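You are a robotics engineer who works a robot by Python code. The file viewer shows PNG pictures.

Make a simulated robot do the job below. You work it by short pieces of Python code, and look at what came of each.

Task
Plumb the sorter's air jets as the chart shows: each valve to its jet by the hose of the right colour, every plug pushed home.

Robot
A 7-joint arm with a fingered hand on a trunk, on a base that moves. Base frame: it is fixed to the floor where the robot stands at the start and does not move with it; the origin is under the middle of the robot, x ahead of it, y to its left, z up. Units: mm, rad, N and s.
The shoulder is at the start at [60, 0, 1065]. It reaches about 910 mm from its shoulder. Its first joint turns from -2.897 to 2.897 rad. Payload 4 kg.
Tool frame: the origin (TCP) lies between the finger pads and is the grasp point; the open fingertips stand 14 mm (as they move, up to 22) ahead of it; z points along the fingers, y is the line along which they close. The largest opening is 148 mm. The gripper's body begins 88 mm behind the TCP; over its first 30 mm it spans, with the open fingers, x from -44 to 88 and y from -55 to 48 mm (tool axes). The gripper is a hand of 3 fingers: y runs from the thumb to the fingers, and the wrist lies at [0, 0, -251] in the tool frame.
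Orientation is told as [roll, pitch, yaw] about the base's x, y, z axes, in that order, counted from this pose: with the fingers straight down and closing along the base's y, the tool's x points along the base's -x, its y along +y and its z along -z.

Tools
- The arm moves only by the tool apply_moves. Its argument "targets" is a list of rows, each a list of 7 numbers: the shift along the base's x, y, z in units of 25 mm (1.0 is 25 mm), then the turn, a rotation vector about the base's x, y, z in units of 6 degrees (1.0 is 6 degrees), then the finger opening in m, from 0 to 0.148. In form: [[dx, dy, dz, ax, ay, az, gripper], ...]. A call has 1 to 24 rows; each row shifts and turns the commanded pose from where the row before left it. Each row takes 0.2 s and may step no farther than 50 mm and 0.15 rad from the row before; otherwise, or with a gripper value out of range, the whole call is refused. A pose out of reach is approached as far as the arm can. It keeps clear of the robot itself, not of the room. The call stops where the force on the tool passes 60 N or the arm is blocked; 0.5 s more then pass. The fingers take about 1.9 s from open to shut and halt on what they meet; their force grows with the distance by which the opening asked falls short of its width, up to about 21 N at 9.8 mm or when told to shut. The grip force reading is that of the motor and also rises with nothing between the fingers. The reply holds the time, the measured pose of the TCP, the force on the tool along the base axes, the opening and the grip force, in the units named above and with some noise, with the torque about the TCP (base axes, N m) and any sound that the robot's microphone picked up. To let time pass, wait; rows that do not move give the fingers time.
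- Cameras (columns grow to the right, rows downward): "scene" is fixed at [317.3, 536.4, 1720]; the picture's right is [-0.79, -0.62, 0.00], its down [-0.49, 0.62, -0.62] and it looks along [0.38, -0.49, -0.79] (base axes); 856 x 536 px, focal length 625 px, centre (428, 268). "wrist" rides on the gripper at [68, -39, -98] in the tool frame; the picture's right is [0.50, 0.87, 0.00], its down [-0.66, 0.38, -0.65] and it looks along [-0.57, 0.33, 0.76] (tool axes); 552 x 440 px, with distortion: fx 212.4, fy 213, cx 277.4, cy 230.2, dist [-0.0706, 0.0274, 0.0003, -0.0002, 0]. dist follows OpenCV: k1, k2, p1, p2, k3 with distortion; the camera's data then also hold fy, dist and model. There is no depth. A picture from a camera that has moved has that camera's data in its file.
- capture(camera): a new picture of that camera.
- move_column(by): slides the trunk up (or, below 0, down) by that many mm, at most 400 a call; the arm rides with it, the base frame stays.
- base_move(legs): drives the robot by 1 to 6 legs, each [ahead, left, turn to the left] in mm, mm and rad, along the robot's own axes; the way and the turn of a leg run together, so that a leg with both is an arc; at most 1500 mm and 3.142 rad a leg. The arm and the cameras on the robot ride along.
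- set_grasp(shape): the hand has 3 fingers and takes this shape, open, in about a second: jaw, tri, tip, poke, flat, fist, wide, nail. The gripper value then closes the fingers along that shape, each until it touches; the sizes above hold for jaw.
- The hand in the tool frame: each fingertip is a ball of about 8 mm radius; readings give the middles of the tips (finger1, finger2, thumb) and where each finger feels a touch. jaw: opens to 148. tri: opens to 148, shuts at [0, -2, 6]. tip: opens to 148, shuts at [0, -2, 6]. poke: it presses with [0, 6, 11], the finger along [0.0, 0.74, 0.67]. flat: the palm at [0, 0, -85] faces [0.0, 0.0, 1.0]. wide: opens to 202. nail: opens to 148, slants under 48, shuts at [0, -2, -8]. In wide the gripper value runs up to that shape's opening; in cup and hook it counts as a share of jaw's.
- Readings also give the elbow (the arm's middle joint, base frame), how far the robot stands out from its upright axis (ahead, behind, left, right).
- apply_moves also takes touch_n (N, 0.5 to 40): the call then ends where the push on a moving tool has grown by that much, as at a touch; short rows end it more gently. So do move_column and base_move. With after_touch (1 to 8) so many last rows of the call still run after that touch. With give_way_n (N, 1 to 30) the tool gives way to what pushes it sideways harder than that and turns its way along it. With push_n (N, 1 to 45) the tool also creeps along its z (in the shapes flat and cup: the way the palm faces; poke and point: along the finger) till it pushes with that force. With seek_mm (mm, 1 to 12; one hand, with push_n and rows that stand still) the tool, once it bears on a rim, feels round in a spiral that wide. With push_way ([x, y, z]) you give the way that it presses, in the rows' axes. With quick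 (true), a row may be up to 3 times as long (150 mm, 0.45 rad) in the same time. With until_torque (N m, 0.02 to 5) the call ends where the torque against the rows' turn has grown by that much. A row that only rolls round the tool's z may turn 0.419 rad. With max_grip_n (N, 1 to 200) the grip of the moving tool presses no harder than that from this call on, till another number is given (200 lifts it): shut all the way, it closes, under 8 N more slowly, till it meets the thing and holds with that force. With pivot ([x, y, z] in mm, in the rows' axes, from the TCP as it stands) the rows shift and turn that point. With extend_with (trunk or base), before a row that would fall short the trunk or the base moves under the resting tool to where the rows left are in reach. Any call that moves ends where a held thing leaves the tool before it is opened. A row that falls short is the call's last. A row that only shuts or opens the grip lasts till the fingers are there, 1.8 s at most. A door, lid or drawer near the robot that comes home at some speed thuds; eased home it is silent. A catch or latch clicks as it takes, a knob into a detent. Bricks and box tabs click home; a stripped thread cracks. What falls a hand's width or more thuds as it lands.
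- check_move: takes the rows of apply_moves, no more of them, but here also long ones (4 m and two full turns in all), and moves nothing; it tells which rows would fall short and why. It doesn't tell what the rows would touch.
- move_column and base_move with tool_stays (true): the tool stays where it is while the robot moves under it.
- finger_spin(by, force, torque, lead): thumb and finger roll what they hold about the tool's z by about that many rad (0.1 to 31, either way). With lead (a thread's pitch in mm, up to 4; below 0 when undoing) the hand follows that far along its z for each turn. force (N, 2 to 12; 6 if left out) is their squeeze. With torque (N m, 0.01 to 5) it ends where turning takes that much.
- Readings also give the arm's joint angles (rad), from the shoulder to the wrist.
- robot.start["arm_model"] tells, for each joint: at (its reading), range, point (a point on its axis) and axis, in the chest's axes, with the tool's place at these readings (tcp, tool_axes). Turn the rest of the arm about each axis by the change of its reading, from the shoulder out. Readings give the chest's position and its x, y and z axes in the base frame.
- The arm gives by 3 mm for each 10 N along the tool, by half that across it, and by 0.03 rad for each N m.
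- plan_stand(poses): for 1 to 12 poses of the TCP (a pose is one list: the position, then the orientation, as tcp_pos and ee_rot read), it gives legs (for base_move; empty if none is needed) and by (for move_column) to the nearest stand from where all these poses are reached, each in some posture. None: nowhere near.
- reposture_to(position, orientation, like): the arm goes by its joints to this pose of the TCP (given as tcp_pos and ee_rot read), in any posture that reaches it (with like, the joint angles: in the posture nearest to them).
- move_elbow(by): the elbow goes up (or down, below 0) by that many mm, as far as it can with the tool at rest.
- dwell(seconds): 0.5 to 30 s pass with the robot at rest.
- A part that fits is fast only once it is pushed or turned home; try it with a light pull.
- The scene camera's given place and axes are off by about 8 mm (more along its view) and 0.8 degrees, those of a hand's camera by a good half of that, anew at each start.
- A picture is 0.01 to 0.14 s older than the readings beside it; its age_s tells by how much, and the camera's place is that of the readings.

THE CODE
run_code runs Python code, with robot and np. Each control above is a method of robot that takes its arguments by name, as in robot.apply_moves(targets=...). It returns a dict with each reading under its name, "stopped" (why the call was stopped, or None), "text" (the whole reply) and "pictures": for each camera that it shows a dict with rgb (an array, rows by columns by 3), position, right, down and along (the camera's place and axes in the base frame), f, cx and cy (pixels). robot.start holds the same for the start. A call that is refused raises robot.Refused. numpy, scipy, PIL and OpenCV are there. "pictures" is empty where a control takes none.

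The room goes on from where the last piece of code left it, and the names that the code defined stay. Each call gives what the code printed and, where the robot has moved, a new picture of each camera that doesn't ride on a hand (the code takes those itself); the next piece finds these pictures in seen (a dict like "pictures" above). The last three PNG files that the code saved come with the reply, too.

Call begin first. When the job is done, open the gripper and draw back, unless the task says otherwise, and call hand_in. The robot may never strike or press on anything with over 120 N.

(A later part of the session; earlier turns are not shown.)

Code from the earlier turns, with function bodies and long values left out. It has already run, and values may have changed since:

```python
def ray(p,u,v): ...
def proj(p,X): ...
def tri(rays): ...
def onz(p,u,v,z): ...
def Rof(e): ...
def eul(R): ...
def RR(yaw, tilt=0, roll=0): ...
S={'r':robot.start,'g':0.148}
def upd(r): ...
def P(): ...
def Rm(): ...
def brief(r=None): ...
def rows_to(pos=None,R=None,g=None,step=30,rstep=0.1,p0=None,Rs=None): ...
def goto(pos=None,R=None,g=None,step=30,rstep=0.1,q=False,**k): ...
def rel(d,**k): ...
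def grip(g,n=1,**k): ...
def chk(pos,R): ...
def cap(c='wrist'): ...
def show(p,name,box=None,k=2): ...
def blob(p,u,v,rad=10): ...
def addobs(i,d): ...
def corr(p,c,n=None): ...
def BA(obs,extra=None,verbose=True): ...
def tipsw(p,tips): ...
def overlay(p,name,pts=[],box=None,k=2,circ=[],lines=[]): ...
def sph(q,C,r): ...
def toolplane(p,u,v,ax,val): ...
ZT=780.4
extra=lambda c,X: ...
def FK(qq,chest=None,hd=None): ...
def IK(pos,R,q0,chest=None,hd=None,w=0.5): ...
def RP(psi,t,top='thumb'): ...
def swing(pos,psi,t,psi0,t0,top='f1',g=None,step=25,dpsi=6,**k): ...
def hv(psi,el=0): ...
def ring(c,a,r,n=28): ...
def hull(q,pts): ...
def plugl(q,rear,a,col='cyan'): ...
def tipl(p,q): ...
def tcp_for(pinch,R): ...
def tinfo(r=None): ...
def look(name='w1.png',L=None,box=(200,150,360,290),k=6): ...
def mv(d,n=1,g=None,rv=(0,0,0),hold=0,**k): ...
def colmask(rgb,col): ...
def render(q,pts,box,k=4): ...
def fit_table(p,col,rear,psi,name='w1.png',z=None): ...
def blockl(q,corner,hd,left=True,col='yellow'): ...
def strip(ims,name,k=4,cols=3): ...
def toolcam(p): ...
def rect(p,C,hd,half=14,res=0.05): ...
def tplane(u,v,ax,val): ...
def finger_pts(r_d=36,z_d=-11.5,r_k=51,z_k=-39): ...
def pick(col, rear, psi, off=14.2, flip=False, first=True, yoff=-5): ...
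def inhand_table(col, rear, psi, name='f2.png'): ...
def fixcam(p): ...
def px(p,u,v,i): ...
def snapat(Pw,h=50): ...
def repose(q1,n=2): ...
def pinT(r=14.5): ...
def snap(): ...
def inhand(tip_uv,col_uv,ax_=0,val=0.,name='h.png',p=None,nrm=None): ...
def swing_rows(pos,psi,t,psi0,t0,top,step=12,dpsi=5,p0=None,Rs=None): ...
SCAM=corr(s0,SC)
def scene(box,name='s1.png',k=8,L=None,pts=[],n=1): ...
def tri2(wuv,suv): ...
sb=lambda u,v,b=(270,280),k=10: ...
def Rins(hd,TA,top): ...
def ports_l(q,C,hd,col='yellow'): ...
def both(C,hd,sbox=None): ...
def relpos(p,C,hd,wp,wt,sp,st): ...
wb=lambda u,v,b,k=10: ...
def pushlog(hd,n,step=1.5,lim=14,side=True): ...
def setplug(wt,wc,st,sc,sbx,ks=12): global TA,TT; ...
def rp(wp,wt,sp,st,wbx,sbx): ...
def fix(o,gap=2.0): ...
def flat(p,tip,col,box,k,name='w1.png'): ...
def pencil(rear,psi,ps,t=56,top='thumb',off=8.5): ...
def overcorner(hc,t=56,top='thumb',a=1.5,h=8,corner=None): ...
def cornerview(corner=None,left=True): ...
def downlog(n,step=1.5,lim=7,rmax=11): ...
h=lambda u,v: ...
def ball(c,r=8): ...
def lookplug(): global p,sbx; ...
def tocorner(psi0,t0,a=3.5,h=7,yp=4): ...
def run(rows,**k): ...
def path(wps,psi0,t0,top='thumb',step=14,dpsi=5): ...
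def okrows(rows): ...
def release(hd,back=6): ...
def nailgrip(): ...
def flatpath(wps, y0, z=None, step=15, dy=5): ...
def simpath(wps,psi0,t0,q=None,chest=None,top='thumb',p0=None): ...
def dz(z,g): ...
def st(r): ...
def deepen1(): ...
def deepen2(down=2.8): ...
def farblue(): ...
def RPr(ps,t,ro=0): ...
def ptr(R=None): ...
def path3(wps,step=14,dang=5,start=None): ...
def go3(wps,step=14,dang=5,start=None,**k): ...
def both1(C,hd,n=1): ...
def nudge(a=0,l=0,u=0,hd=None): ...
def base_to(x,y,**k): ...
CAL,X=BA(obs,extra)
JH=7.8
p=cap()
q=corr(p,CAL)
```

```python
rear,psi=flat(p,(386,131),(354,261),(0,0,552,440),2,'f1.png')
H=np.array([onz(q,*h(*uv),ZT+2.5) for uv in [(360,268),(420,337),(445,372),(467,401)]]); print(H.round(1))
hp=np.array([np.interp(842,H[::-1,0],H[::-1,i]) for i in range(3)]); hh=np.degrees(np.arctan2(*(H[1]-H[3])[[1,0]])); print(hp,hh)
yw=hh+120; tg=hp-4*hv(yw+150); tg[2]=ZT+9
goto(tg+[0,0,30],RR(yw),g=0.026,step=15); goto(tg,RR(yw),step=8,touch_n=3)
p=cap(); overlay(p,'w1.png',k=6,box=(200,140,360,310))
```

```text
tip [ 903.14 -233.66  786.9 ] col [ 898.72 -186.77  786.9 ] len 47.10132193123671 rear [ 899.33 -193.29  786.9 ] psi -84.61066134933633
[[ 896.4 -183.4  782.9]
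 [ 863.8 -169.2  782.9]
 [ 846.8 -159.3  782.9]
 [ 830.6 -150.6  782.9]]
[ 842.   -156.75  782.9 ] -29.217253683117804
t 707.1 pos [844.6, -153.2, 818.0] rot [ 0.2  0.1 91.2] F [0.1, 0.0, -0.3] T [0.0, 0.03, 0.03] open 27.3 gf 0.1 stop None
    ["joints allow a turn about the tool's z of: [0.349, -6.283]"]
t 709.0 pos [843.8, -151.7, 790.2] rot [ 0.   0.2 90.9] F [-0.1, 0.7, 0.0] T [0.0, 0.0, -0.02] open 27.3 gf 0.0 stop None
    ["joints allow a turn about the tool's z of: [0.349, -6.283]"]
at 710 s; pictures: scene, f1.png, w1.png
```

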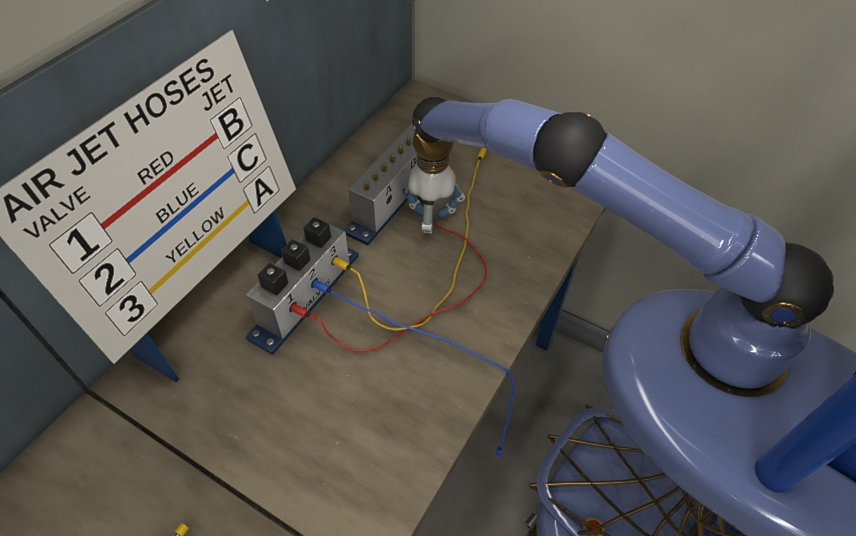

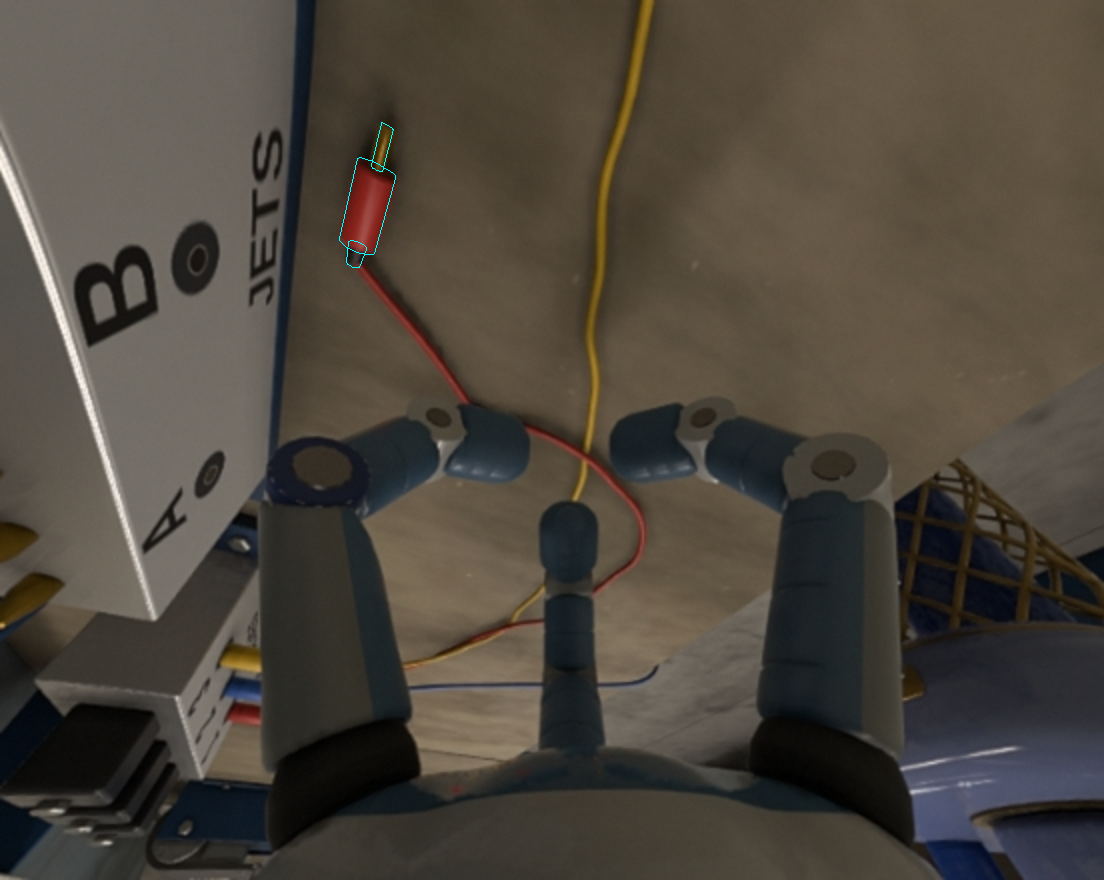

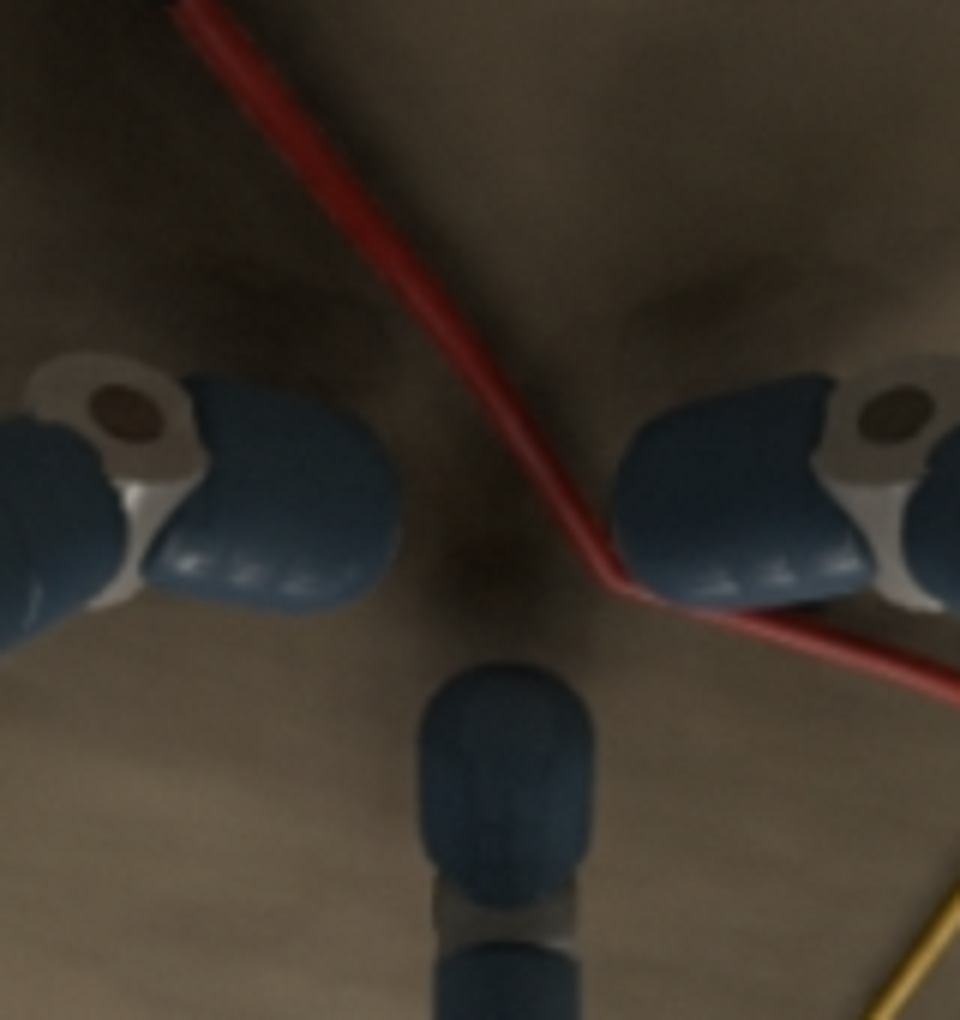

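```python
mv(4*hv(-29),1,hold=1)
nailgrip()
ims=[]
go3([((835,-152,840),1,0,0),((825,-158,895),1,0,0)],step=8,start=(1,0,0)); p=cap(); overlay(p,'w1.png',k=2)
scene((380,120,520,300),k=5)
```

```text
t 713.3 pos [848.9, -153.1, 788.3] rot [ 0.   0.2 90.9] F [-0.3, 0.8, -0.2] T [-0.03, -0.01, 0.0] open 27.3 gf 0.1 stop None
    ["joints allow a turn about the tool's z of: [0.349, -6.283]"]
tips [[17.5, 9.9, -7.4], [-19.3, 11.8, -7.1], [-0.1, -20.5, -8.8]] touch None meanF None
t 716.5 pos [848.4, -152.4, 780.7] rot [ 0.   0.2 90.9] F [-1.2, -0.1, 2.1] T [0.03, -0.03, 0.01] open 25.9 gf 0.1 stop stopped in row 8: the force on the tool changed by as much as was asked; the commanded pose now lies on the row's line, as far along as the tool got
    ['touch: [-, [-14.9, 8.9, -0.6], [0.1, -21.0, -0.1]]', "joints allow a turn about the tool's z of: [0.349, -6.283]", "stopped in row 8: the force on the tool changed by as much as was asked; the commanded pose now lies on the row's line, as far along as the tool got"]
tips [[17.5, 9.9, -7.4], [-17.6, 10.5, -8.1], [-0.1, -20.5, -8.8]] touch [None, [-14.9, 8.9, -0.6], [0.1, -21.0, -0.1]] meanF None
t 719.2 pos [847.9, -153.4, 781.6] rot [ 0.   0.2 90.9] F [-0.3, 0.4, 3.4] T [-0.01, -0.02, -0.01] open 0.1 gf 5.1 stop None
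    ['mean force: [-0.46, 0.15, 3.74]', 'touch: [[6.0, 3.8, 0.7], [-5.9, 2.7, 1.6], [-0.8, -4.2, 0.6]]', "joints allow a turn about the tool's z of: [0.349, -6.283]"]
tips [[8.1, 5.3, -6.9], [-6.2, 3.2, -6.5], [-0.8, -7.8, -6.3]] touch [[6.0, 3.8, 0.7], [-5.9, 2.7, 1.6], [-0.8, -4.2, 0.6]] meanF [-0.46, 0.15, 3.74]
t 721.0 pos [848.4, -152.2, 790.7] rot [ 0.   0.2 90.9] F [0.4, -0.3, 0.0] T [-0.01, 0.03, 0.01] open 0.1 gf 4.9 stop None
    ["joints allow a turn about the tool's z of: [0.349, -6.283]"]
tips [[8.1, 5.3, -6.9], [-6.3, 4.0, -7.3], [-1.1, -7.2, -6.7]] touch None meanF None
every row is in reach
t 725.9 pos [825.1, -158.6, 896.7] rot [ 0.   0.2 90.9] F [0.0, -0.5, 1.0] T [0.0, 0.03, -0.03] open 0.1 gf 5.0 stop None
    ["joints allow a turn about the tool's z of: [0.349, -6.283]"]
[-0.375, 0.915, -0.677, 1.253, 0.569, 1.162, 2.8] [523.8, -79.6, 1247.5] [-89.1   0.2 -90. ]
at 728 s; pictures: scene, w2.png, w1.png, s1.png
```

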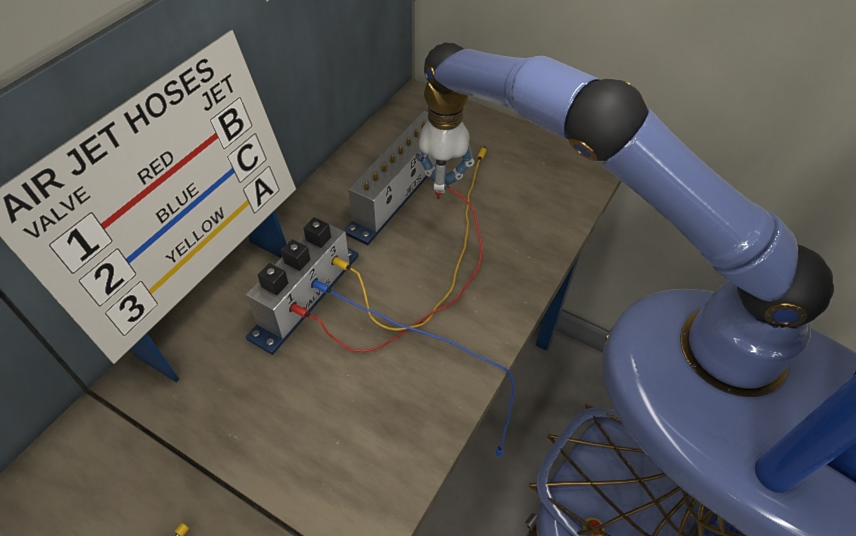

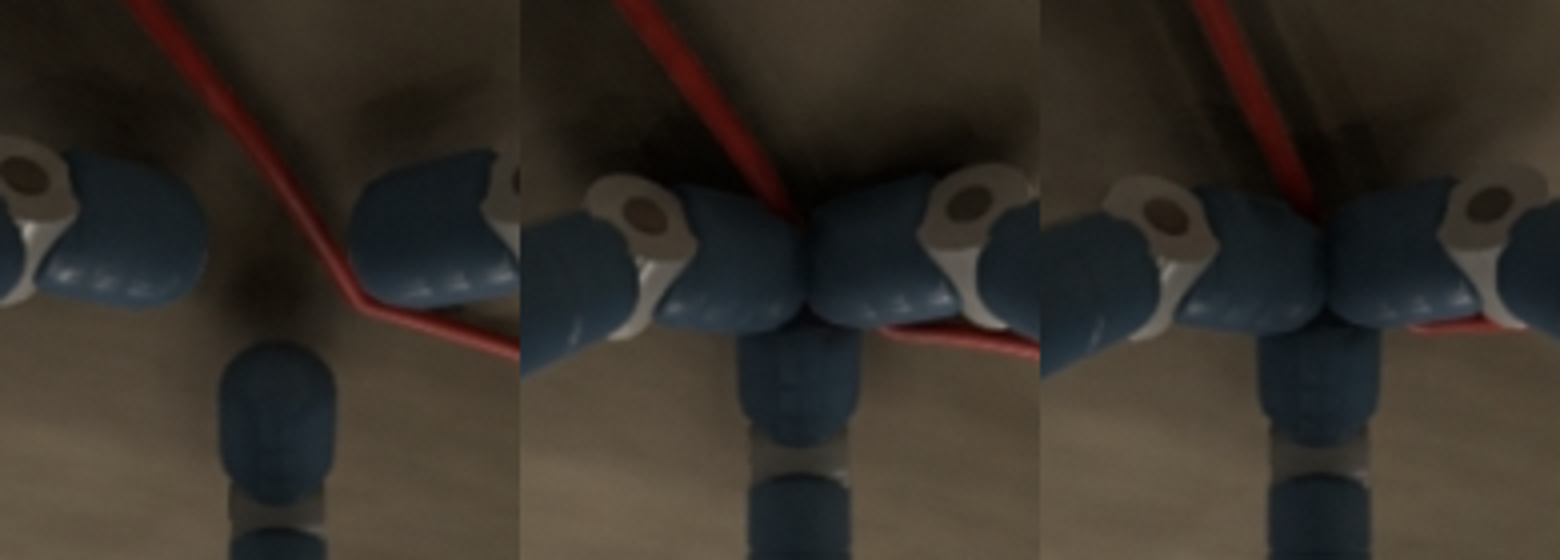

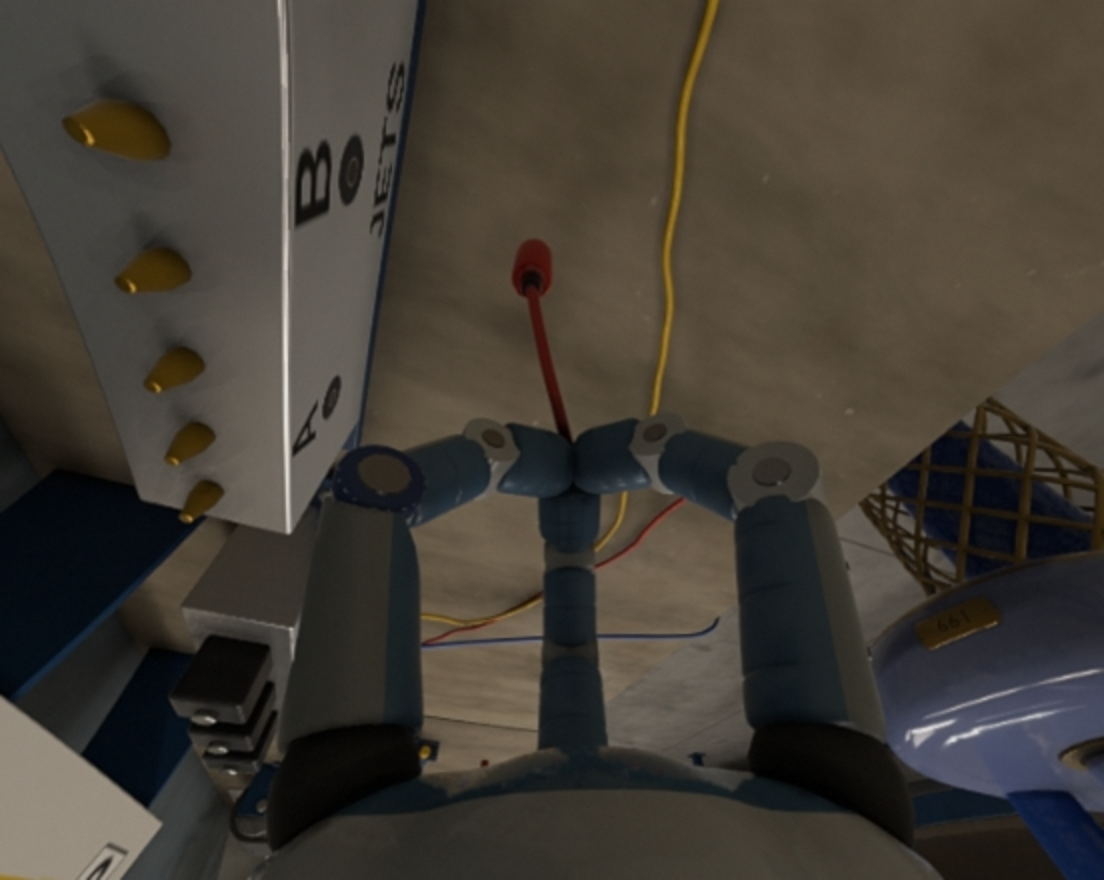

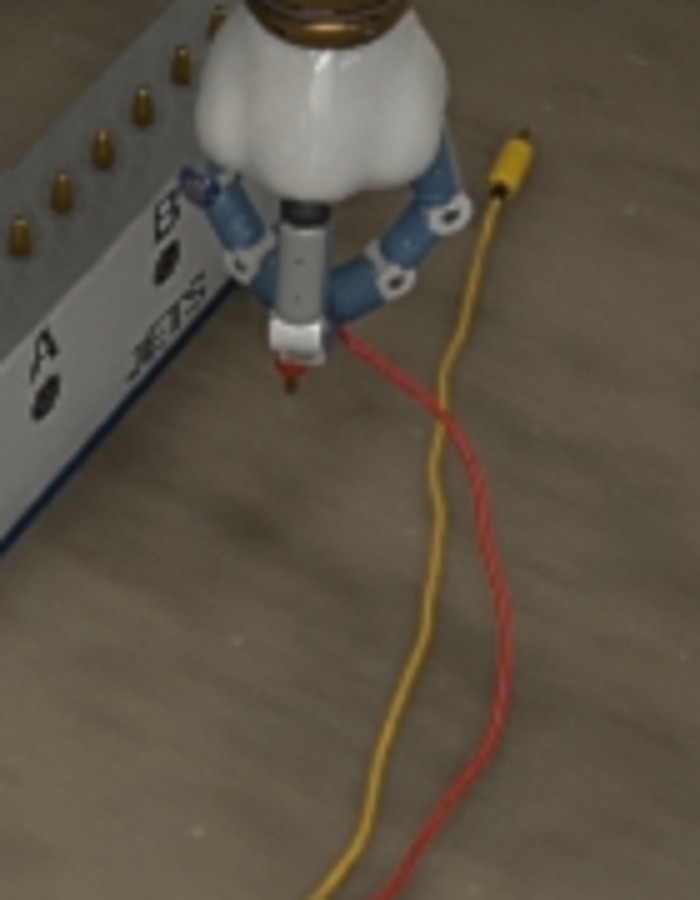

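```python
go3([((748,-215,897),6,0,0),((738,-218,868),8,0,0),((705,-216,830),12,0,0),((672,-212,795),15,0,0)],step=7,start=(1,0,0))
mv([-6,0,-12],5,touch_n=2.5)
p0=cap()
grip(0.016,2); grip(0.028,2); mv([0,0,45],4)
go3([((690,-225,860),15,0,0)],step=15,start=(15,0,0))
p=cap(); overlay(p,'w1.png',k=2); scene((420,120,580,320),k=5)
```

```text
every row is in reach
t 739.1 pos [671.8, -212.8, 795.5] rot [ -0.1  -0.3 105. ] F [0.3, 0.4, 0.2] T [0.02, -0.01, 0.0] open 0.1 gf 4.9 stop None
    ["joints allow a turn about the tool's z of: [1.222, -6.283]"]
[-0.302, 0.723, -0.531, 1.986, 0.642, 0.604, 2.217] [493.9, -105.3, 1294.3] [95.6  0.3 80.5]
t 740.7 pos [667.2, -212.0, 782.2] rot [ -0.1  -0.3 105. ] F [1.1, -0.2, -0.2] T [0.01, 0.02, 0.01] open 0.1 gf 5.1 stop None
    ["joints allow a turn about the tool's z of: [1.222, -6.283]"]
tips [[8.1, 5.3, -6.9], [-6.3, 4.0, -7.3], [-1.1, -7.2, -6.7]] touch None meanF None
t 742.8 pos [667.1, -212.0, 782.3] rot [ -0.1  -0.3 105. ] F [0.7, -0.5, 0.0] T [0.0, 0.01, 0.04] open 16.7 gf 0.0 stop None
    ['mean force: [0.25, -0.24, 0.0]', "joints allow a turn about the tool's z of: [1.222, -6.283]"]
t 744.1 pos [667.1, -212.0, 782.3] rot [ -0.1  -0.3 105. ] F [0.2, -0.6, 0.1] T [-0.01, -0.01, -0.01] open 27.5 gf 0.1 stop None
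    ['mean force: [-0.02, -0.02, -0.07]', "joints allow a turn about the tool's z of: [1.222, -6.283]"]
t 745.6 pos [666.3, -210.7, 826.8] rot [ -0.2  -0.3 105. ] F [-0.4, 0.8, 0.1] T [0.0, 0.03, -0.01] open 27.5 gf 0.2 stop None
    ["joints allow a turn about the tool's z of: [1.222, -6.283]"]
tips [[19.1, 10.8, -8.2], [-19.1, 10.4, -8.0], [0.0, -21.7, -8.7]] touch None meanF None
every row is in reach
t 747.3 pos [688.4, -226.4, 859.8] rot [  0.1   0.2 104.9] F [0.7, 0.0, 0.7] T [0.03, -0.01, -0.01] open 27.5 gf 0.0 stop None
    ["joints allow a turn about the tool's z of: [1.222, -6.283]"]
[-0.356, 0.634, -0.646, 1.906, 0.527, 0.78, 2.299] [470.9, -107.6, 1320.2] [-108.8    0.2 -123.7]
at 749 s; pictures: scene, w1.png, s1.png
```

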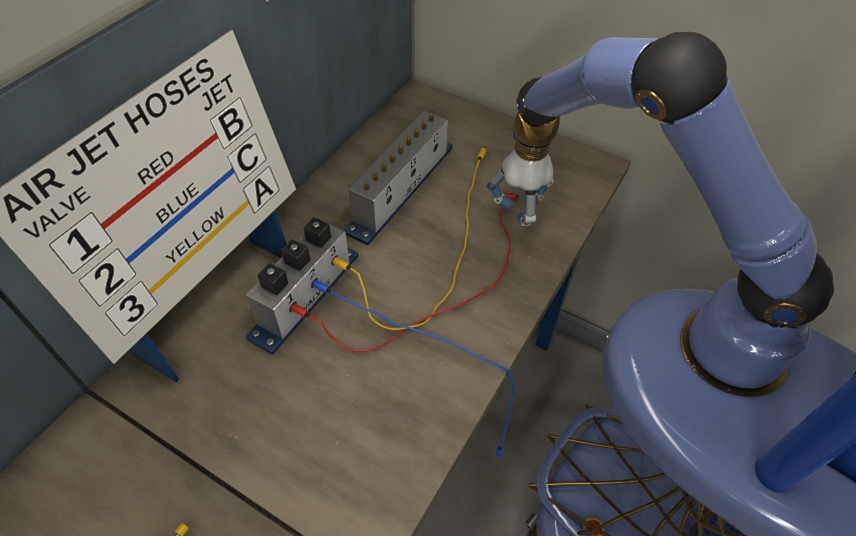

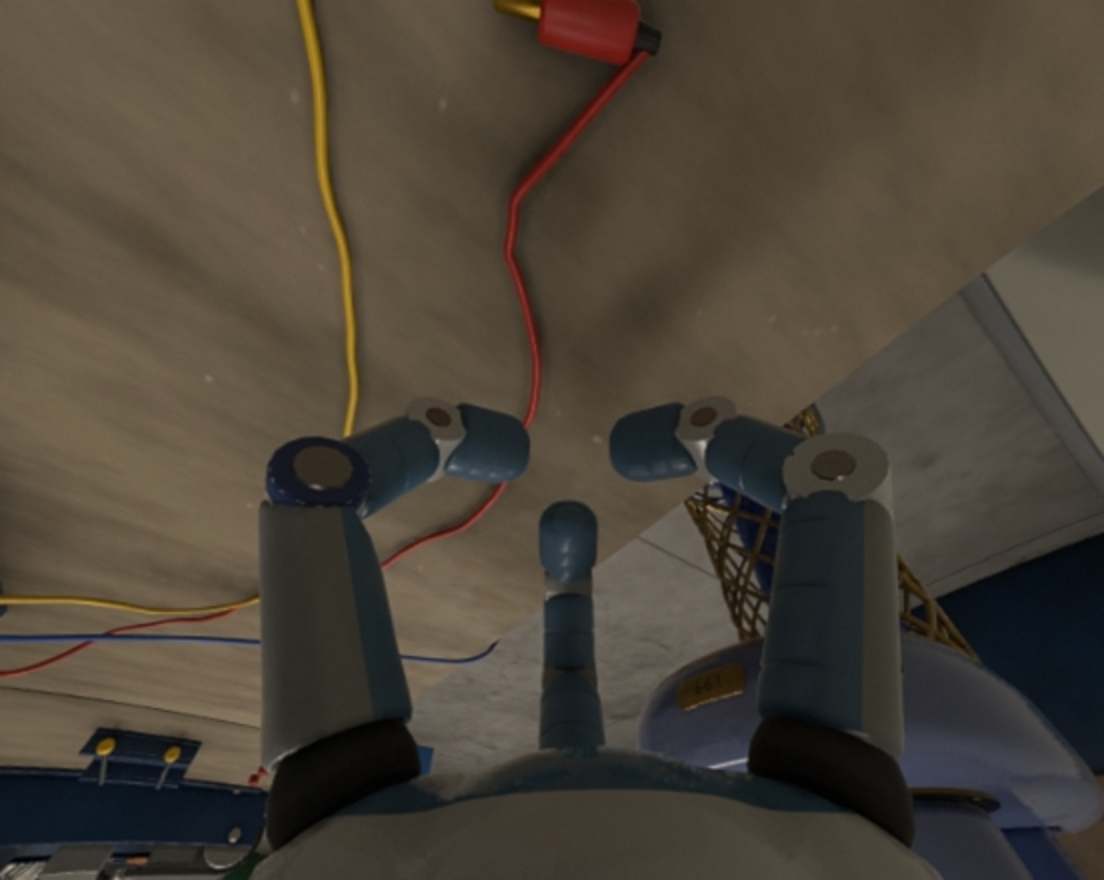

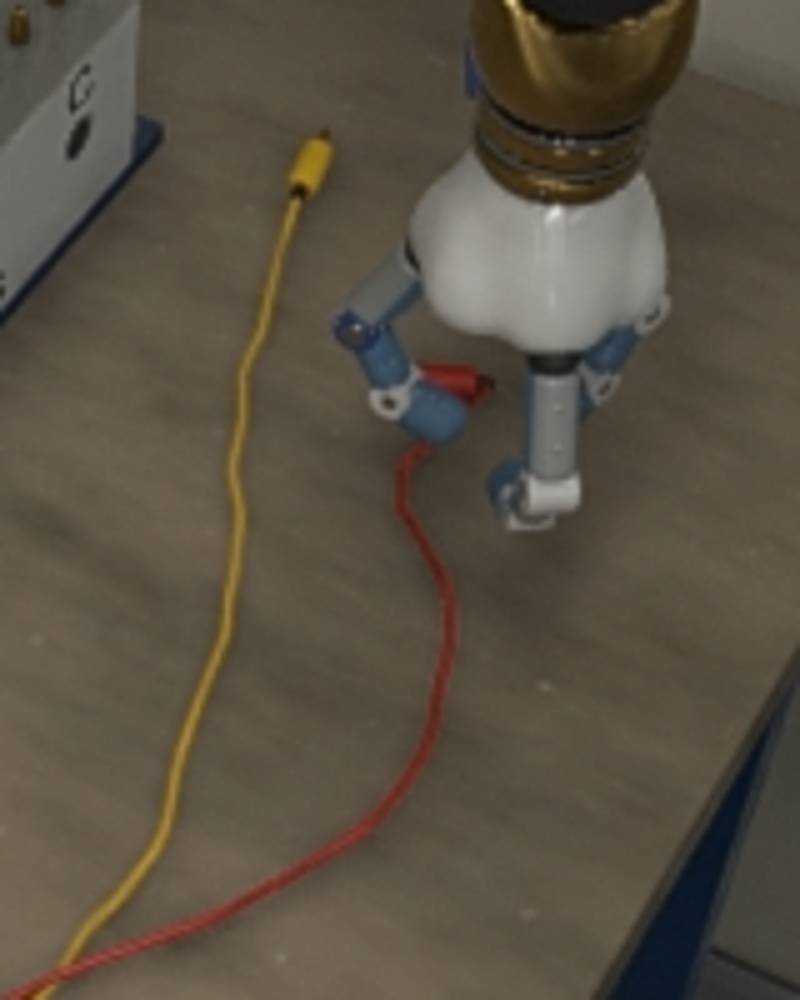

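```python
for uv in [(532,490),(560,425),(600,407)]:
    print(uv,[(z,round(float(np.linalg.norm(onz(SCAM,*uv,z)[:2]-(196,-163))))) for z in (100,200,300,400,500)])
HC=-49; TC=65; tgc,Rc=tocorner(0,0,a=2.5,h=7,yp=7.5)
pk=np.array([879,-372,798.])
for ch in [(190,40,1065),(190,100,1065)]:
  for q0 in ([-0.3,1.1,-0.6,1.3,1.8,-0.7,2.0],[-0.5,1.3,-1.1,1.3,2.2,-0.5,2.0]):
    qq,e=IK(pk,RP(-68,56),np.array(q0),ch,0); print(ch,'pick',qq,round(e,1))
    W=[(pk+[-10,10,110],-66,56),((860,-120,930),-55,56),(tgc,HC,TC),((870,-40,925),-40,52),((840,-70,925),-15,55),((830,-105,890),JH,70),(X['A']-55*hv(JH),JH,85),(X['A']-25*hv(JH),JH,85)]
    simpath(W,-68,56,q=qq,chest=ch,p0=pk)
```

```text
(532, 490) [(100, 253), (200, 261), (300, 275), (400, 293), (500, 315)]
(560, 425) [(100, 301), (200, 276), (300, 259), (400, 251), (500, 254)]
(600, 407) [(100, 322), (200, 278), (300, 239), (400, 210), (500, 195)]
tg [902.87 -47.4  904.33]
(190, 40, 1065) pick [ 0.18  1.3  -0.39  1.06  2.01 -0.45  1.98] 0.0
[ 869. -362.  908.] -66 56 [ 0.17  1.01 -0.36  1.27  2.01 -0.45  1.84] 0.0
[ 860 -120  930] -55 56 [-0.34  0.78 -0.45  1.7   1.84 -0.53  2.18] 0.0
[903. -47. 904.] -49 65 [-0.51  0.97 -0.49  1.59  1.69 -0.61  2.43] 0.0
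[870 -40 925] -40 52 [-0.43  0.72 -0.44  1.78  1.7  -0.38  2.19] 0.0
[840 -70 925] -15 55 [ 0.19  0.55  0.05  2.08  0.25 -0.46  2.96] 0.0
[ 830 -105  890] 7.8 70 [ 0.89  0.87  0.49  2.07 -0.67 -0.79  3.  ] 0.0
[ 857. -108.  841.] 7.8 85 [ 0.88  1.22  0.47  1.87 -0.79 -1.1   2.9 ] 0.0
[ 887. -104.  841.] 7.8 85 [ 0.83  1.24  0.49  1.77 -0.77 -1.04  2.93] 0.0
(190, 40, 1065) pick [ 0.07  1.36 -0.63  1.06  2.4  -0.35  1.78] 0.0
[ 869. -362.  908.] -66 56 [ 0.04  1.07 -0.6   1.27  2.36 -0.34  1.64] 0.0
[ 860 -120  930] -55 56 [-0.59  0.92 -0.82  1.7   2.3  -0.31  1.89] 0.0
[903. -47. 904.] -49 65 [-0.78  1.19 -0.96  1.59  2.3  -0.29  2.11] 0.0
[870 -40 925] -40 52 [-0.69  0.85 -0.81  1.78  2.19 -0.16  1.87] 0.0
[840 -70 925] -15 55 [-0.8   1.09 -1.26  2.09  2.44  0.75  1.49] 0.0
[ 830 -105  890] 7.8 70 [-0.44  1.35 -1.14  2.07  2.76  1.54  1.07] 0.0
[ 857. -108.  841.] 7.8 85 [-0.05  1.28 -0.6   1.87  2.86  1.6   0.56] 0.0
[ 887. -104.  841.] 7.8 85 [-0.04  1.28 -0.57  1.77  2.86  1.5   0.56] 0.0
(190, 100, 1065) pick [ 0.34  1.37 -0.3   0.86  2.05 -0.46  1.78] 0.0
[ 869. -362.  908.] -66 56 [ 0.33  1.07 -0.28  1.11  2.05 -0.44  1.68] 0.0
[ 860 -120  930] -55 56 [-0.26  0.8  -0.5   1.69  1.77 -0.41  2.2 ] 0.0
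[903. -47. 904.] -49 65 [-0.44  0.98 -0.56  1.62  1.54 -0.5   2.55] 0.0
[870 -40 925] -40 52 [-0.39  0.74 -0.55  1.79  1.52 -0.23  2.33] 0.0
[840 -70 925] -15 55 [ 0.44  0.58  0.18  2.04  0.08 -0.43  2.97] 0.0
[ 830 -105  890] 7.8 70 [ 1.15  0.98  0.67  1.96 -0.87 -0.61  3.  ] 0.0
[ 857. -108.  841.] 7.8 85 [ 1.12  1.32  0.64  1.75 -1.02 -0.88  2.92] 0.0
[ 887. -104.  841.] 7.8 85 [ 1.06  1.35  0.66  1.66 -1.   -0.84  2.94] 0.0
(190, 100, 1065) pick [ 0.25  1.42 -0.55  0.86  2.43 -0.38  1.62] 0.0
[ 869. -362.  908.] -66 56 [ 0.21  1.12 -0.52  1.11  2.41 -0.35  1.49] 0.0
[ 860 -120  930] -55 56 [-0.5   0.96 -0.88  1.69  2.36 -0.19  1.8 ] 0.0
[903. -47. 904.] -49 65 [-0.73  1.26 -1.08  1.62  2.44 -0.12  2.01] 0.0
[870 -40 925] -40 52 [-0.61  0.88 -0.88  1.79  2.23 -0.02  1.78] 0.0
[840 -70 925] -15 55 [-0.6   1.04 -1.19  2.04  2.42  0.81  1.37] 0.0
[ 830 -105  890] 7.8 70 [-0.22  1.28 -1.07  1.96  2.63  1.54  0.98] 0.0
[ 857. -108.  841.] 7.8 85 [-0.01  1.38 -0.75  1.75  2.86  1.63  0.72] 0.0
[ 887. -104.  841.] 7.8 85 [ 0.    1.38 -0.71  1.66  2.85  1.54  0.71] 0.0
at 749 s; pictures: none, as the robot has not moved
```

```python
mv([0,0,90],4)
base_to(190,70)
r=upd(robot.set_grasp(shape='jaw')); S['g']=0.148; grip(0.03)
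qq,e=IK(np.array([855,-335,925.]),RP(-66,56),np.array([0.05,1.05,-0.65,1.3,2.38,-0.33,1.6])); print(qq,e)
q0=np.array(S['r']['joint angles'])
for a in np.linspace(0,1,7): print(FK(q0+a*(qq-q0))[0].round())
```

```text
t 753.2 pos [688.4, -226.7, 951.4] rot [  0.1   0.2 104.9] F [0.2, -0.5, -0.2] T [0.0, 0.04, -0.01] open 27.5 gf 0.1 stop None
    ["joints allow a turn about the tool's z of: [1.222, -6.283]"]
tips [[19.1, 10.8, -8.2], [-19.1, 10.4, -8.0], [0.0, -21.7, -8.7]] touch None meanF None
t 755.6 pos [683.5, -1.6, 950.1] rot [  0.1   0.1 104.2] F [-0.2, -0.4, -0.7] T [0.0, -0.01, 0.0] open 27.5 gf 0.1 stop None
[188.5, 72.2, -0.009] [-0.447, 0.475, -0.759, 1.833, 0.384, 0.988, 2.409]
t 759.9 pos [682.7, -1.7, 951.2] rot [  0.1   0.1 104.2] F [0.4, 0.4, 1.0] T [-0.02, -0.01, 0.02] open 29.0 gf 0.0 stop None
    ['mean force: [0.01, 0.1, -0.07]', "joints allow a turn about the tool's z of: [1.222, -6.283]"]
[ 0.01  1.01 -0.64  1.34  2.38 -0.31  1.61] 0.00016084577381317324
[683.  -1. 950.]
[781. -10. 948.]
[862. -51. 960.]
[ 914. -118.  974.]
[ 928. -199.  979.]
[ 906. -277.  964.]
[ 855. -335.  925.]
at 760 s; pictures: scene
```

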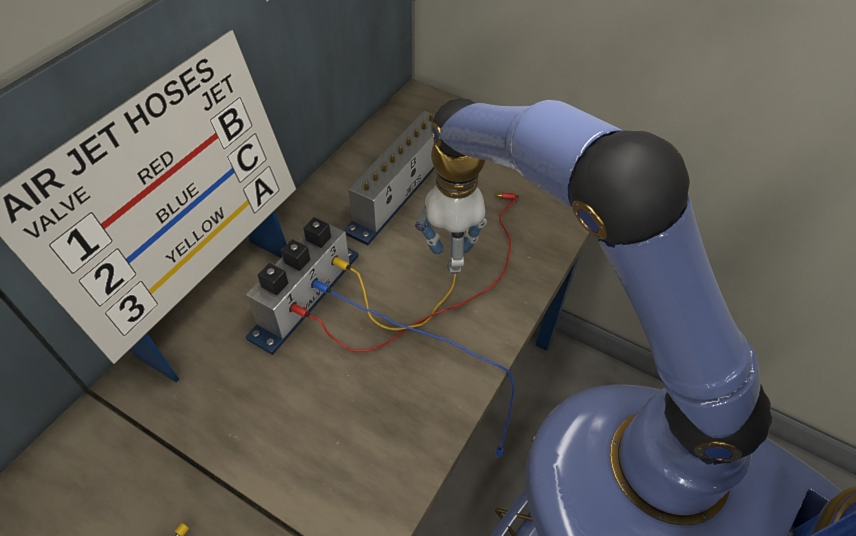

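```python
repose(qq,3); print(ptr())
go3([((868,-350,830),-66,56,0)],step=15,touch_n=4)
p=cap(); overlay(p,'w1.png',k=6,box=(210,140,390,320))
```

```text
t 764.4 pos [862.7, -52.0, 960.1] rot [-33.3   1.9  88.6] F [-0.2, -0.7, 0.9] T [0.03, 0.01, -0.01] open 29.8 gf 0.0 stop None
[-0.274, 0.651, -0.691, 1.663, 1.023, 0.552, 2.161]
t 766.1 pos [927.3, -198.2, 980.1] rot [-55.    2.5  59.7] F [-0.1, -0.5, -0.1] T [0.02, -0.01, 0.02] open 29.8 gf 0.1 stop None
[-0.12, 0.817, -0.642, 1.508, 1.688, 0.106, 1.88]
t 767.8 pos [856.0, -335.0, 924.4] rot [-56.   -0.1  24.1] F [-0.1, 0.4, -0.7] T [-0.02, -0.02, -0.01] open 29.8 gf 0.0 stop None
[0.024, 1.007, -0.611, 1.344, 2.316, -0.312, 1.662]
(np.float64(-65.80111983796854), np.float64(55.978053941306), np.float64(0.13825816743556205))
every row is in reach
t 772.8 pos [865.8, -350.8, 830.3] rot [-55.9  -0.1  24. ] F [-0.1, 1.0, 1.0] T [0.0, -0.02, 0.01] open 29.8 gf 0.1 stop None
    ["joints allow a turn about the tool's z of: [1.571, -5.061]"]
[0.054, 1.257, -0.649, 1.196, 2.314, -0.26, 1.806] [576.6, 25.3, 1140.3] [-65.9  55.9   0.1]
at 774 s; pictures: scene, w1.png
```

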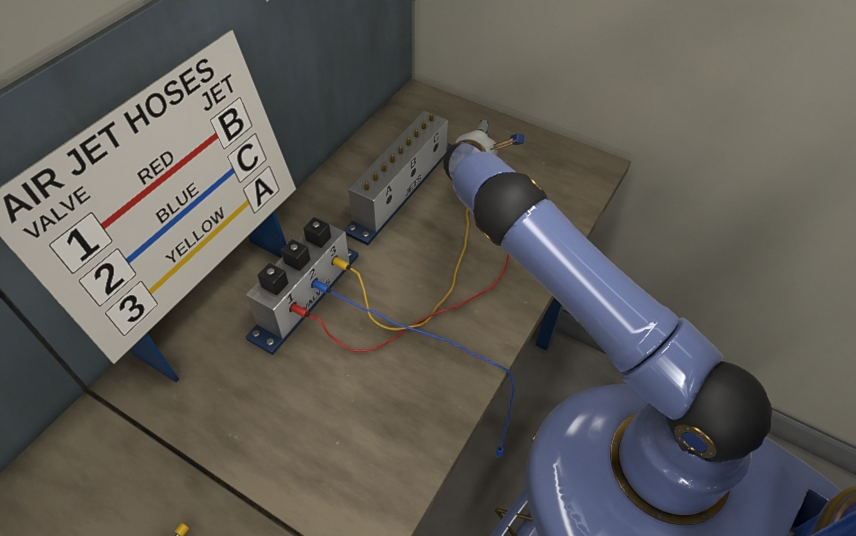

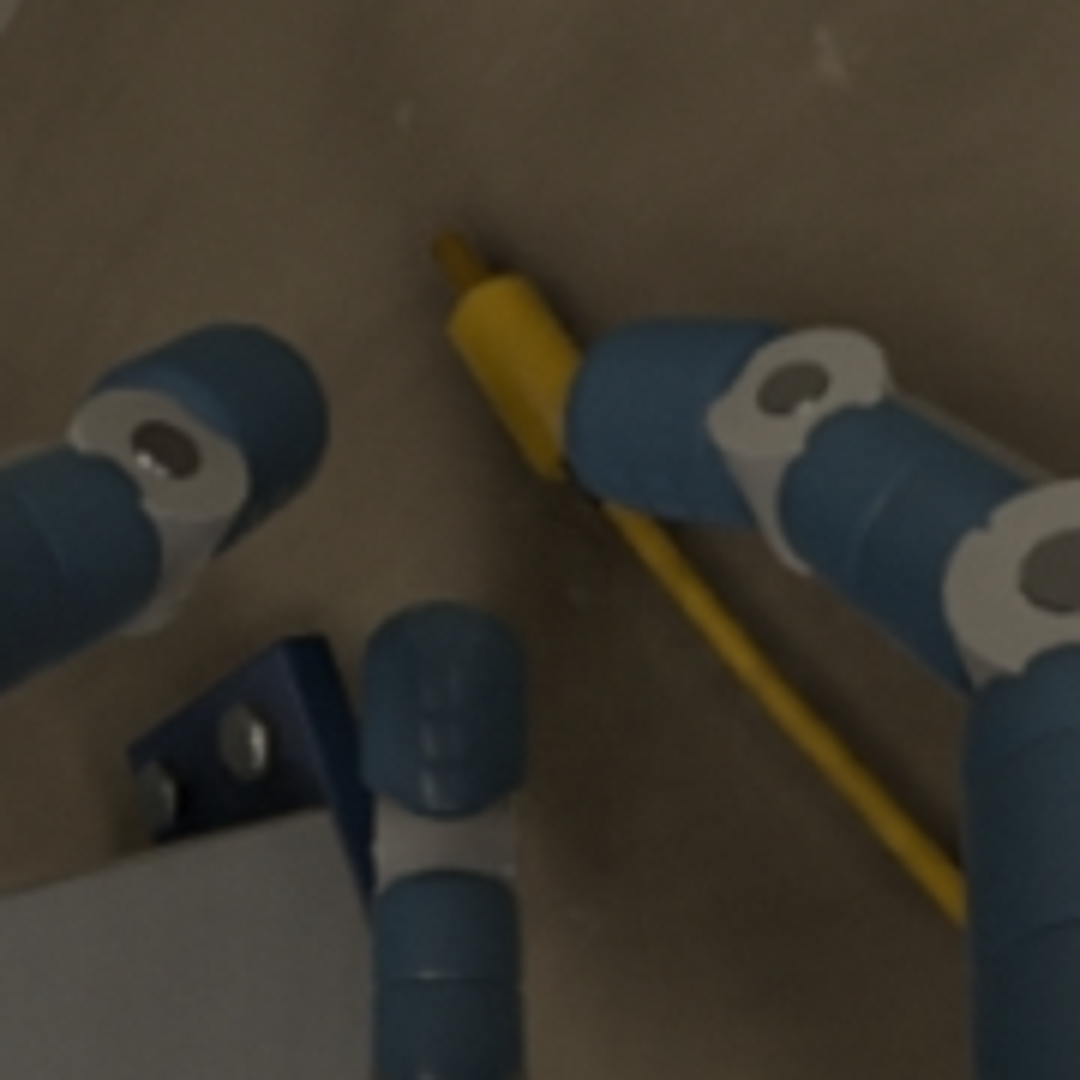

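```python
rear,psi=flat(p,(447,243),(614,503),(210,140,390,320),6,'f1.png')
ps=psi; Rg=RP(ps,56); pin=rear+9*hv(psi); pin[2]=ZT+8.4; tg=pin-Rg@pinT()
goto(tg+[0,0,11],Rg,step=8,touch_n=3); print(S['r']['joint angles'])
p=cap(); q=corr(p,CAL); overlay(p,'w1.png',k=7,box=(215,165,345,305),lines=plugl(q,rear,hv(psi)))
WY=[(tg+[-12,25,50],ps,56,0),((850,-230,905),-62,56,0),((855,-100,925),-52,56,0),(tgc+[0,0,16],HC,56,0),(tgc+[0,0,2],HC,TC,0)]
okrows(path3(WY))
```

```text
tip [ 892.1  -404.44  786.9 ] col [ 875.74 -357.53  786.9 ] len 49.675910521093535 rear [ 878.32 -364.93  786.9 ] psi -70.78348240784757
t 778.3 pos [881.3, -371.9, 808.5] rot [-56.1   0.1  19. ] F [-0.2, -0.3, 0.5] T [0.01, 0.02, 0.0] open 29.8 gf 0.1 stop None
    ["joints allow a turn about the tool's z of: [1.571, -4.887]"]
[0.185, 1.374, -0.515, 0.899, 2.37, -0.471, 1.702]
every row is in reach
at 780 s; pictures: scene, f1.png, w1.png
```

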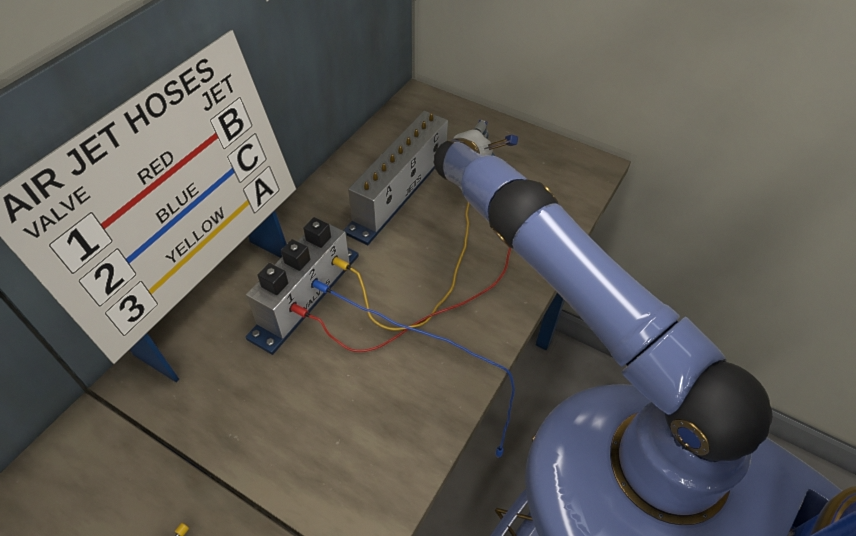

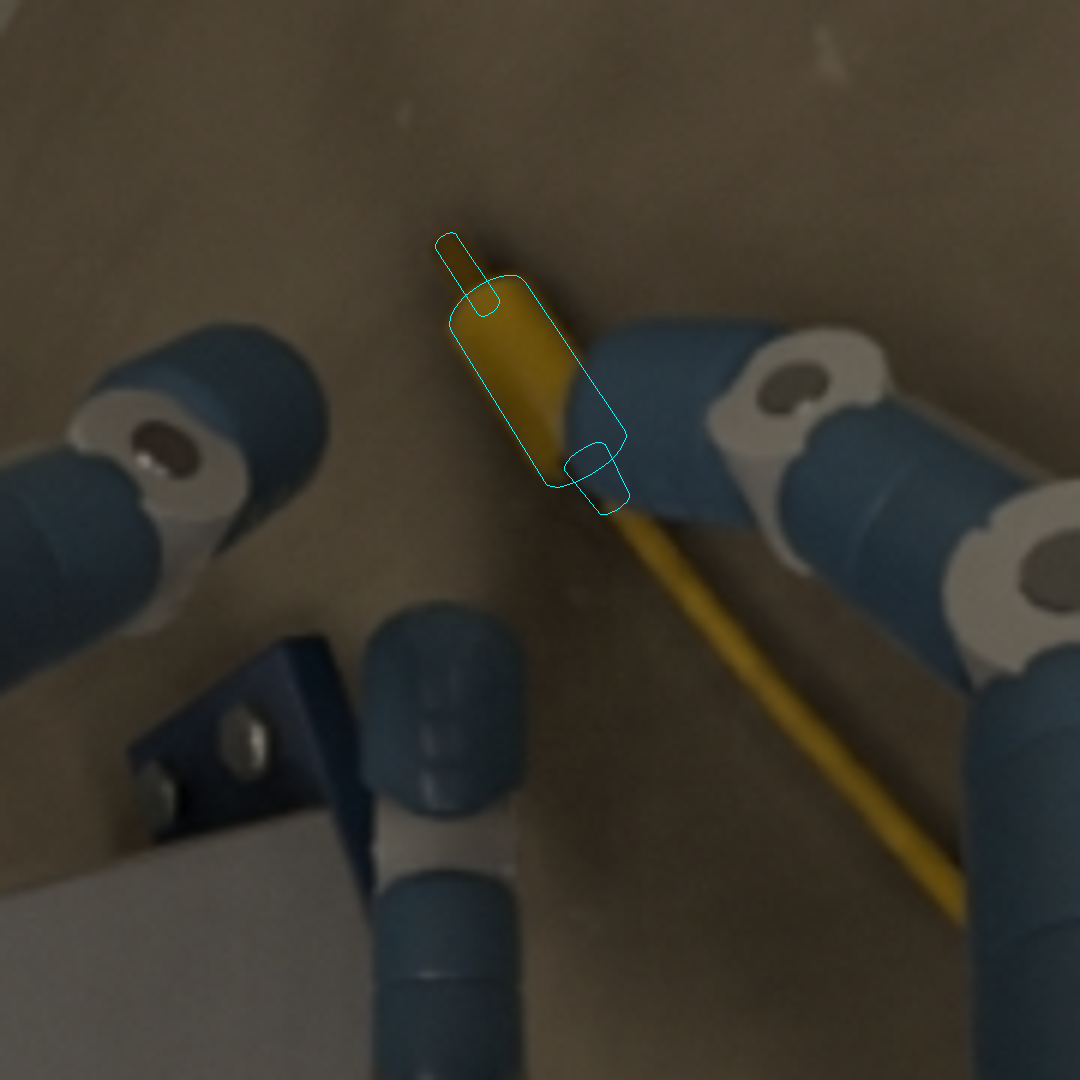

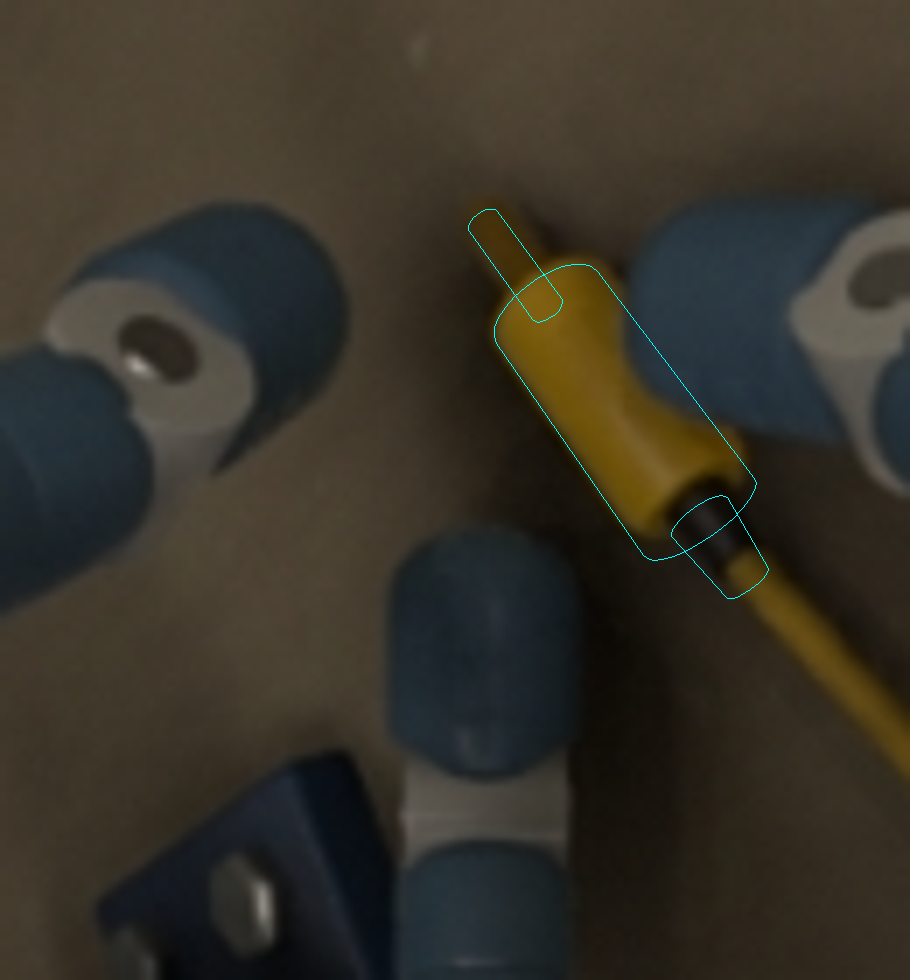

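```python
rear,psi=flat(p,(488,213),(740,562),(215,165,345,305),7,'f1.png')
pencil(rear,psi,ps,off=9.0)
```

```text
tip [ 891.13 -405.15  786.9 ] col [ 875.65 -359.48  786.9 ] len 48.226148713166644 rear [ 877.94 -366.21  786.9 ] psi -71.28261607608476
corr [-0.67 -2.28 -3.56]
t 783.6 pos [881.6, -374.4, 803.3] rot [-56.1   0.1  19.1] F [-0.1, -0.1, -0.1] T [0.0, 0.0, -0.01] open 20.6 gf 0.1 stop None
    ['mean force: [0.04, 0.21, 0.17]', "joints allow a turn about the tool's z of: [1.571, -4.887]"]
tips [[13.0, 7.9, 3.5], [-13.9, 8.1, 4.0], [-0.1, -16.3, 3.7]] touch None meanF [0.04, 0.21, 0.17]
t 787.1 pos [879.7, -374.4, 798.7] rot [-56.3   0.1  19.1] F [0.2, -0.5, 4.0] T [-0.02, -0.04, 0.0] open 21.2 gf 0.0 stop stopped in row 8: the force on the tool changed by as much as was asked; the commanded pose now lies on the row's line, as far along as the tool got
    ['touch: [[18.9, 16.2, 10.9], [-19.7, 15.9, 11.0], -]', "joints allow a turn about the tool's z of: [1.571, -4.887]", "stopped in row 8: the force on the tool changed by as much as was asked; the commanded pose now lies on the row's line, as far along as the tool got"]
tips [[16.7, 8.7, 5.9], [-15.1, 8.7, 5.8], [0.1, -19.1, 4.7]] touch [[18.9, 16.2, 10.9], [-19.7, 15.9, 11.0], None] meanF None
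t 788.2 pos [879.7, -374.5, 799.1] rot [-56.5   0.1  19.1] F [0.5, -1.0, 5.2] T [-0.03, -0.03, 0.0] open 23.1 gf 0.0 stop None
    ['mean force: [0.14, -1.46, 4.54]', 'touch: [[18.8, 17.6, 9.8], [-19.3, 16.9, 11.0], -]', "joints allow a turn about the tool's z of: [1.571, -4.887]"]
tips [[17.1, 10.2, 5.1], [-15.1, 8.7, 5.8], [0.1, -19.1, 4.7]] touch [[18.8, 17.6, 9.8], [-19.3, 16.9, 11.0], None] meanF [0.14, -1.46, 4.54]
t 791.3 pos [881.1, -373.7, 797.3] rot [-56.3   0.   19.1] F [0.9, 0.1, 2.2] T [0.01, 0.01, 0.0] open 5.9 gf 5.0 stop None
    ['mean force: [-0.03, 0.32, 2.5]', 'touch: [[8.2, 6.5, 5.9], [-6.4, 6.0, 6.8], [-0.4, -0.5, 8.7]]', "joints allow a turn about the tool's z of: [1.571, -4.887]"]
tips [[13.0, 6.4, 5.5], [-12.3, 5.0, 6.2], [0.0, -5.7, 5.6]] touch [[8.2, 6.5, 5.9], [-6.4, 6.0, 6.8], [-0.4, -0.5, 8.7]] meanF [-0.03, 0.32, 2.5]
t 793.4 pos [881.0, -374.0, 796.5] rot [-56.3   0.   19.1] F [-0.5, 0.7, 4.9] T [-0.02, -0.04, -0.03] open 6.9 gf 4.7 stop None
    ['mean force: [-0.17, 0.69, 3.52]', 'touch: [[7.8, 6.1, 6.1], [-6.6, 5.2, 7.5], [-0.5, -2.0, 7.9]]', "joints allow a turn about the tool's z of: [1.571, -4.887]"]
tips [[13.5, 5.2, 4.4], [-12.3, 5.0, 6.2], [0.3, -7.3, 5.0]] touch [[7.8, 6.1, 6.1], [-6.6, 5.2, 7.5], [-0.5, -2.0, 7.9]] meanF [-0.17, 0.69, 3.52]
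t 795.1 pos [880.0, -376.1, 801.6] rot [-56.1   0.1  19.1] F [-0.1, -0.1, -0.4] T [0.02, -0.01, 0.02] open 5.9 gf 5.5 stop None
    ['touch: [[6.8, 7.2, 6.5], [-5.8, 6.9, 7.0], [0.5, -1.3, 7.3]]', "joints allow a turn about the tool's z of: [1.571, -4.887]"]
tips [[12.9, 5.9, 5.1], [-12.3, 5.0, 6.2], [0.5, -6.3, 4.9]] touch [[6.8, 7.2, 6.5], [-5.8, 6.9, 7.0], [0.5, -1.3, 7.3]] meanF None
at 796 s; pictures: scene, f1.png, w2.png
```

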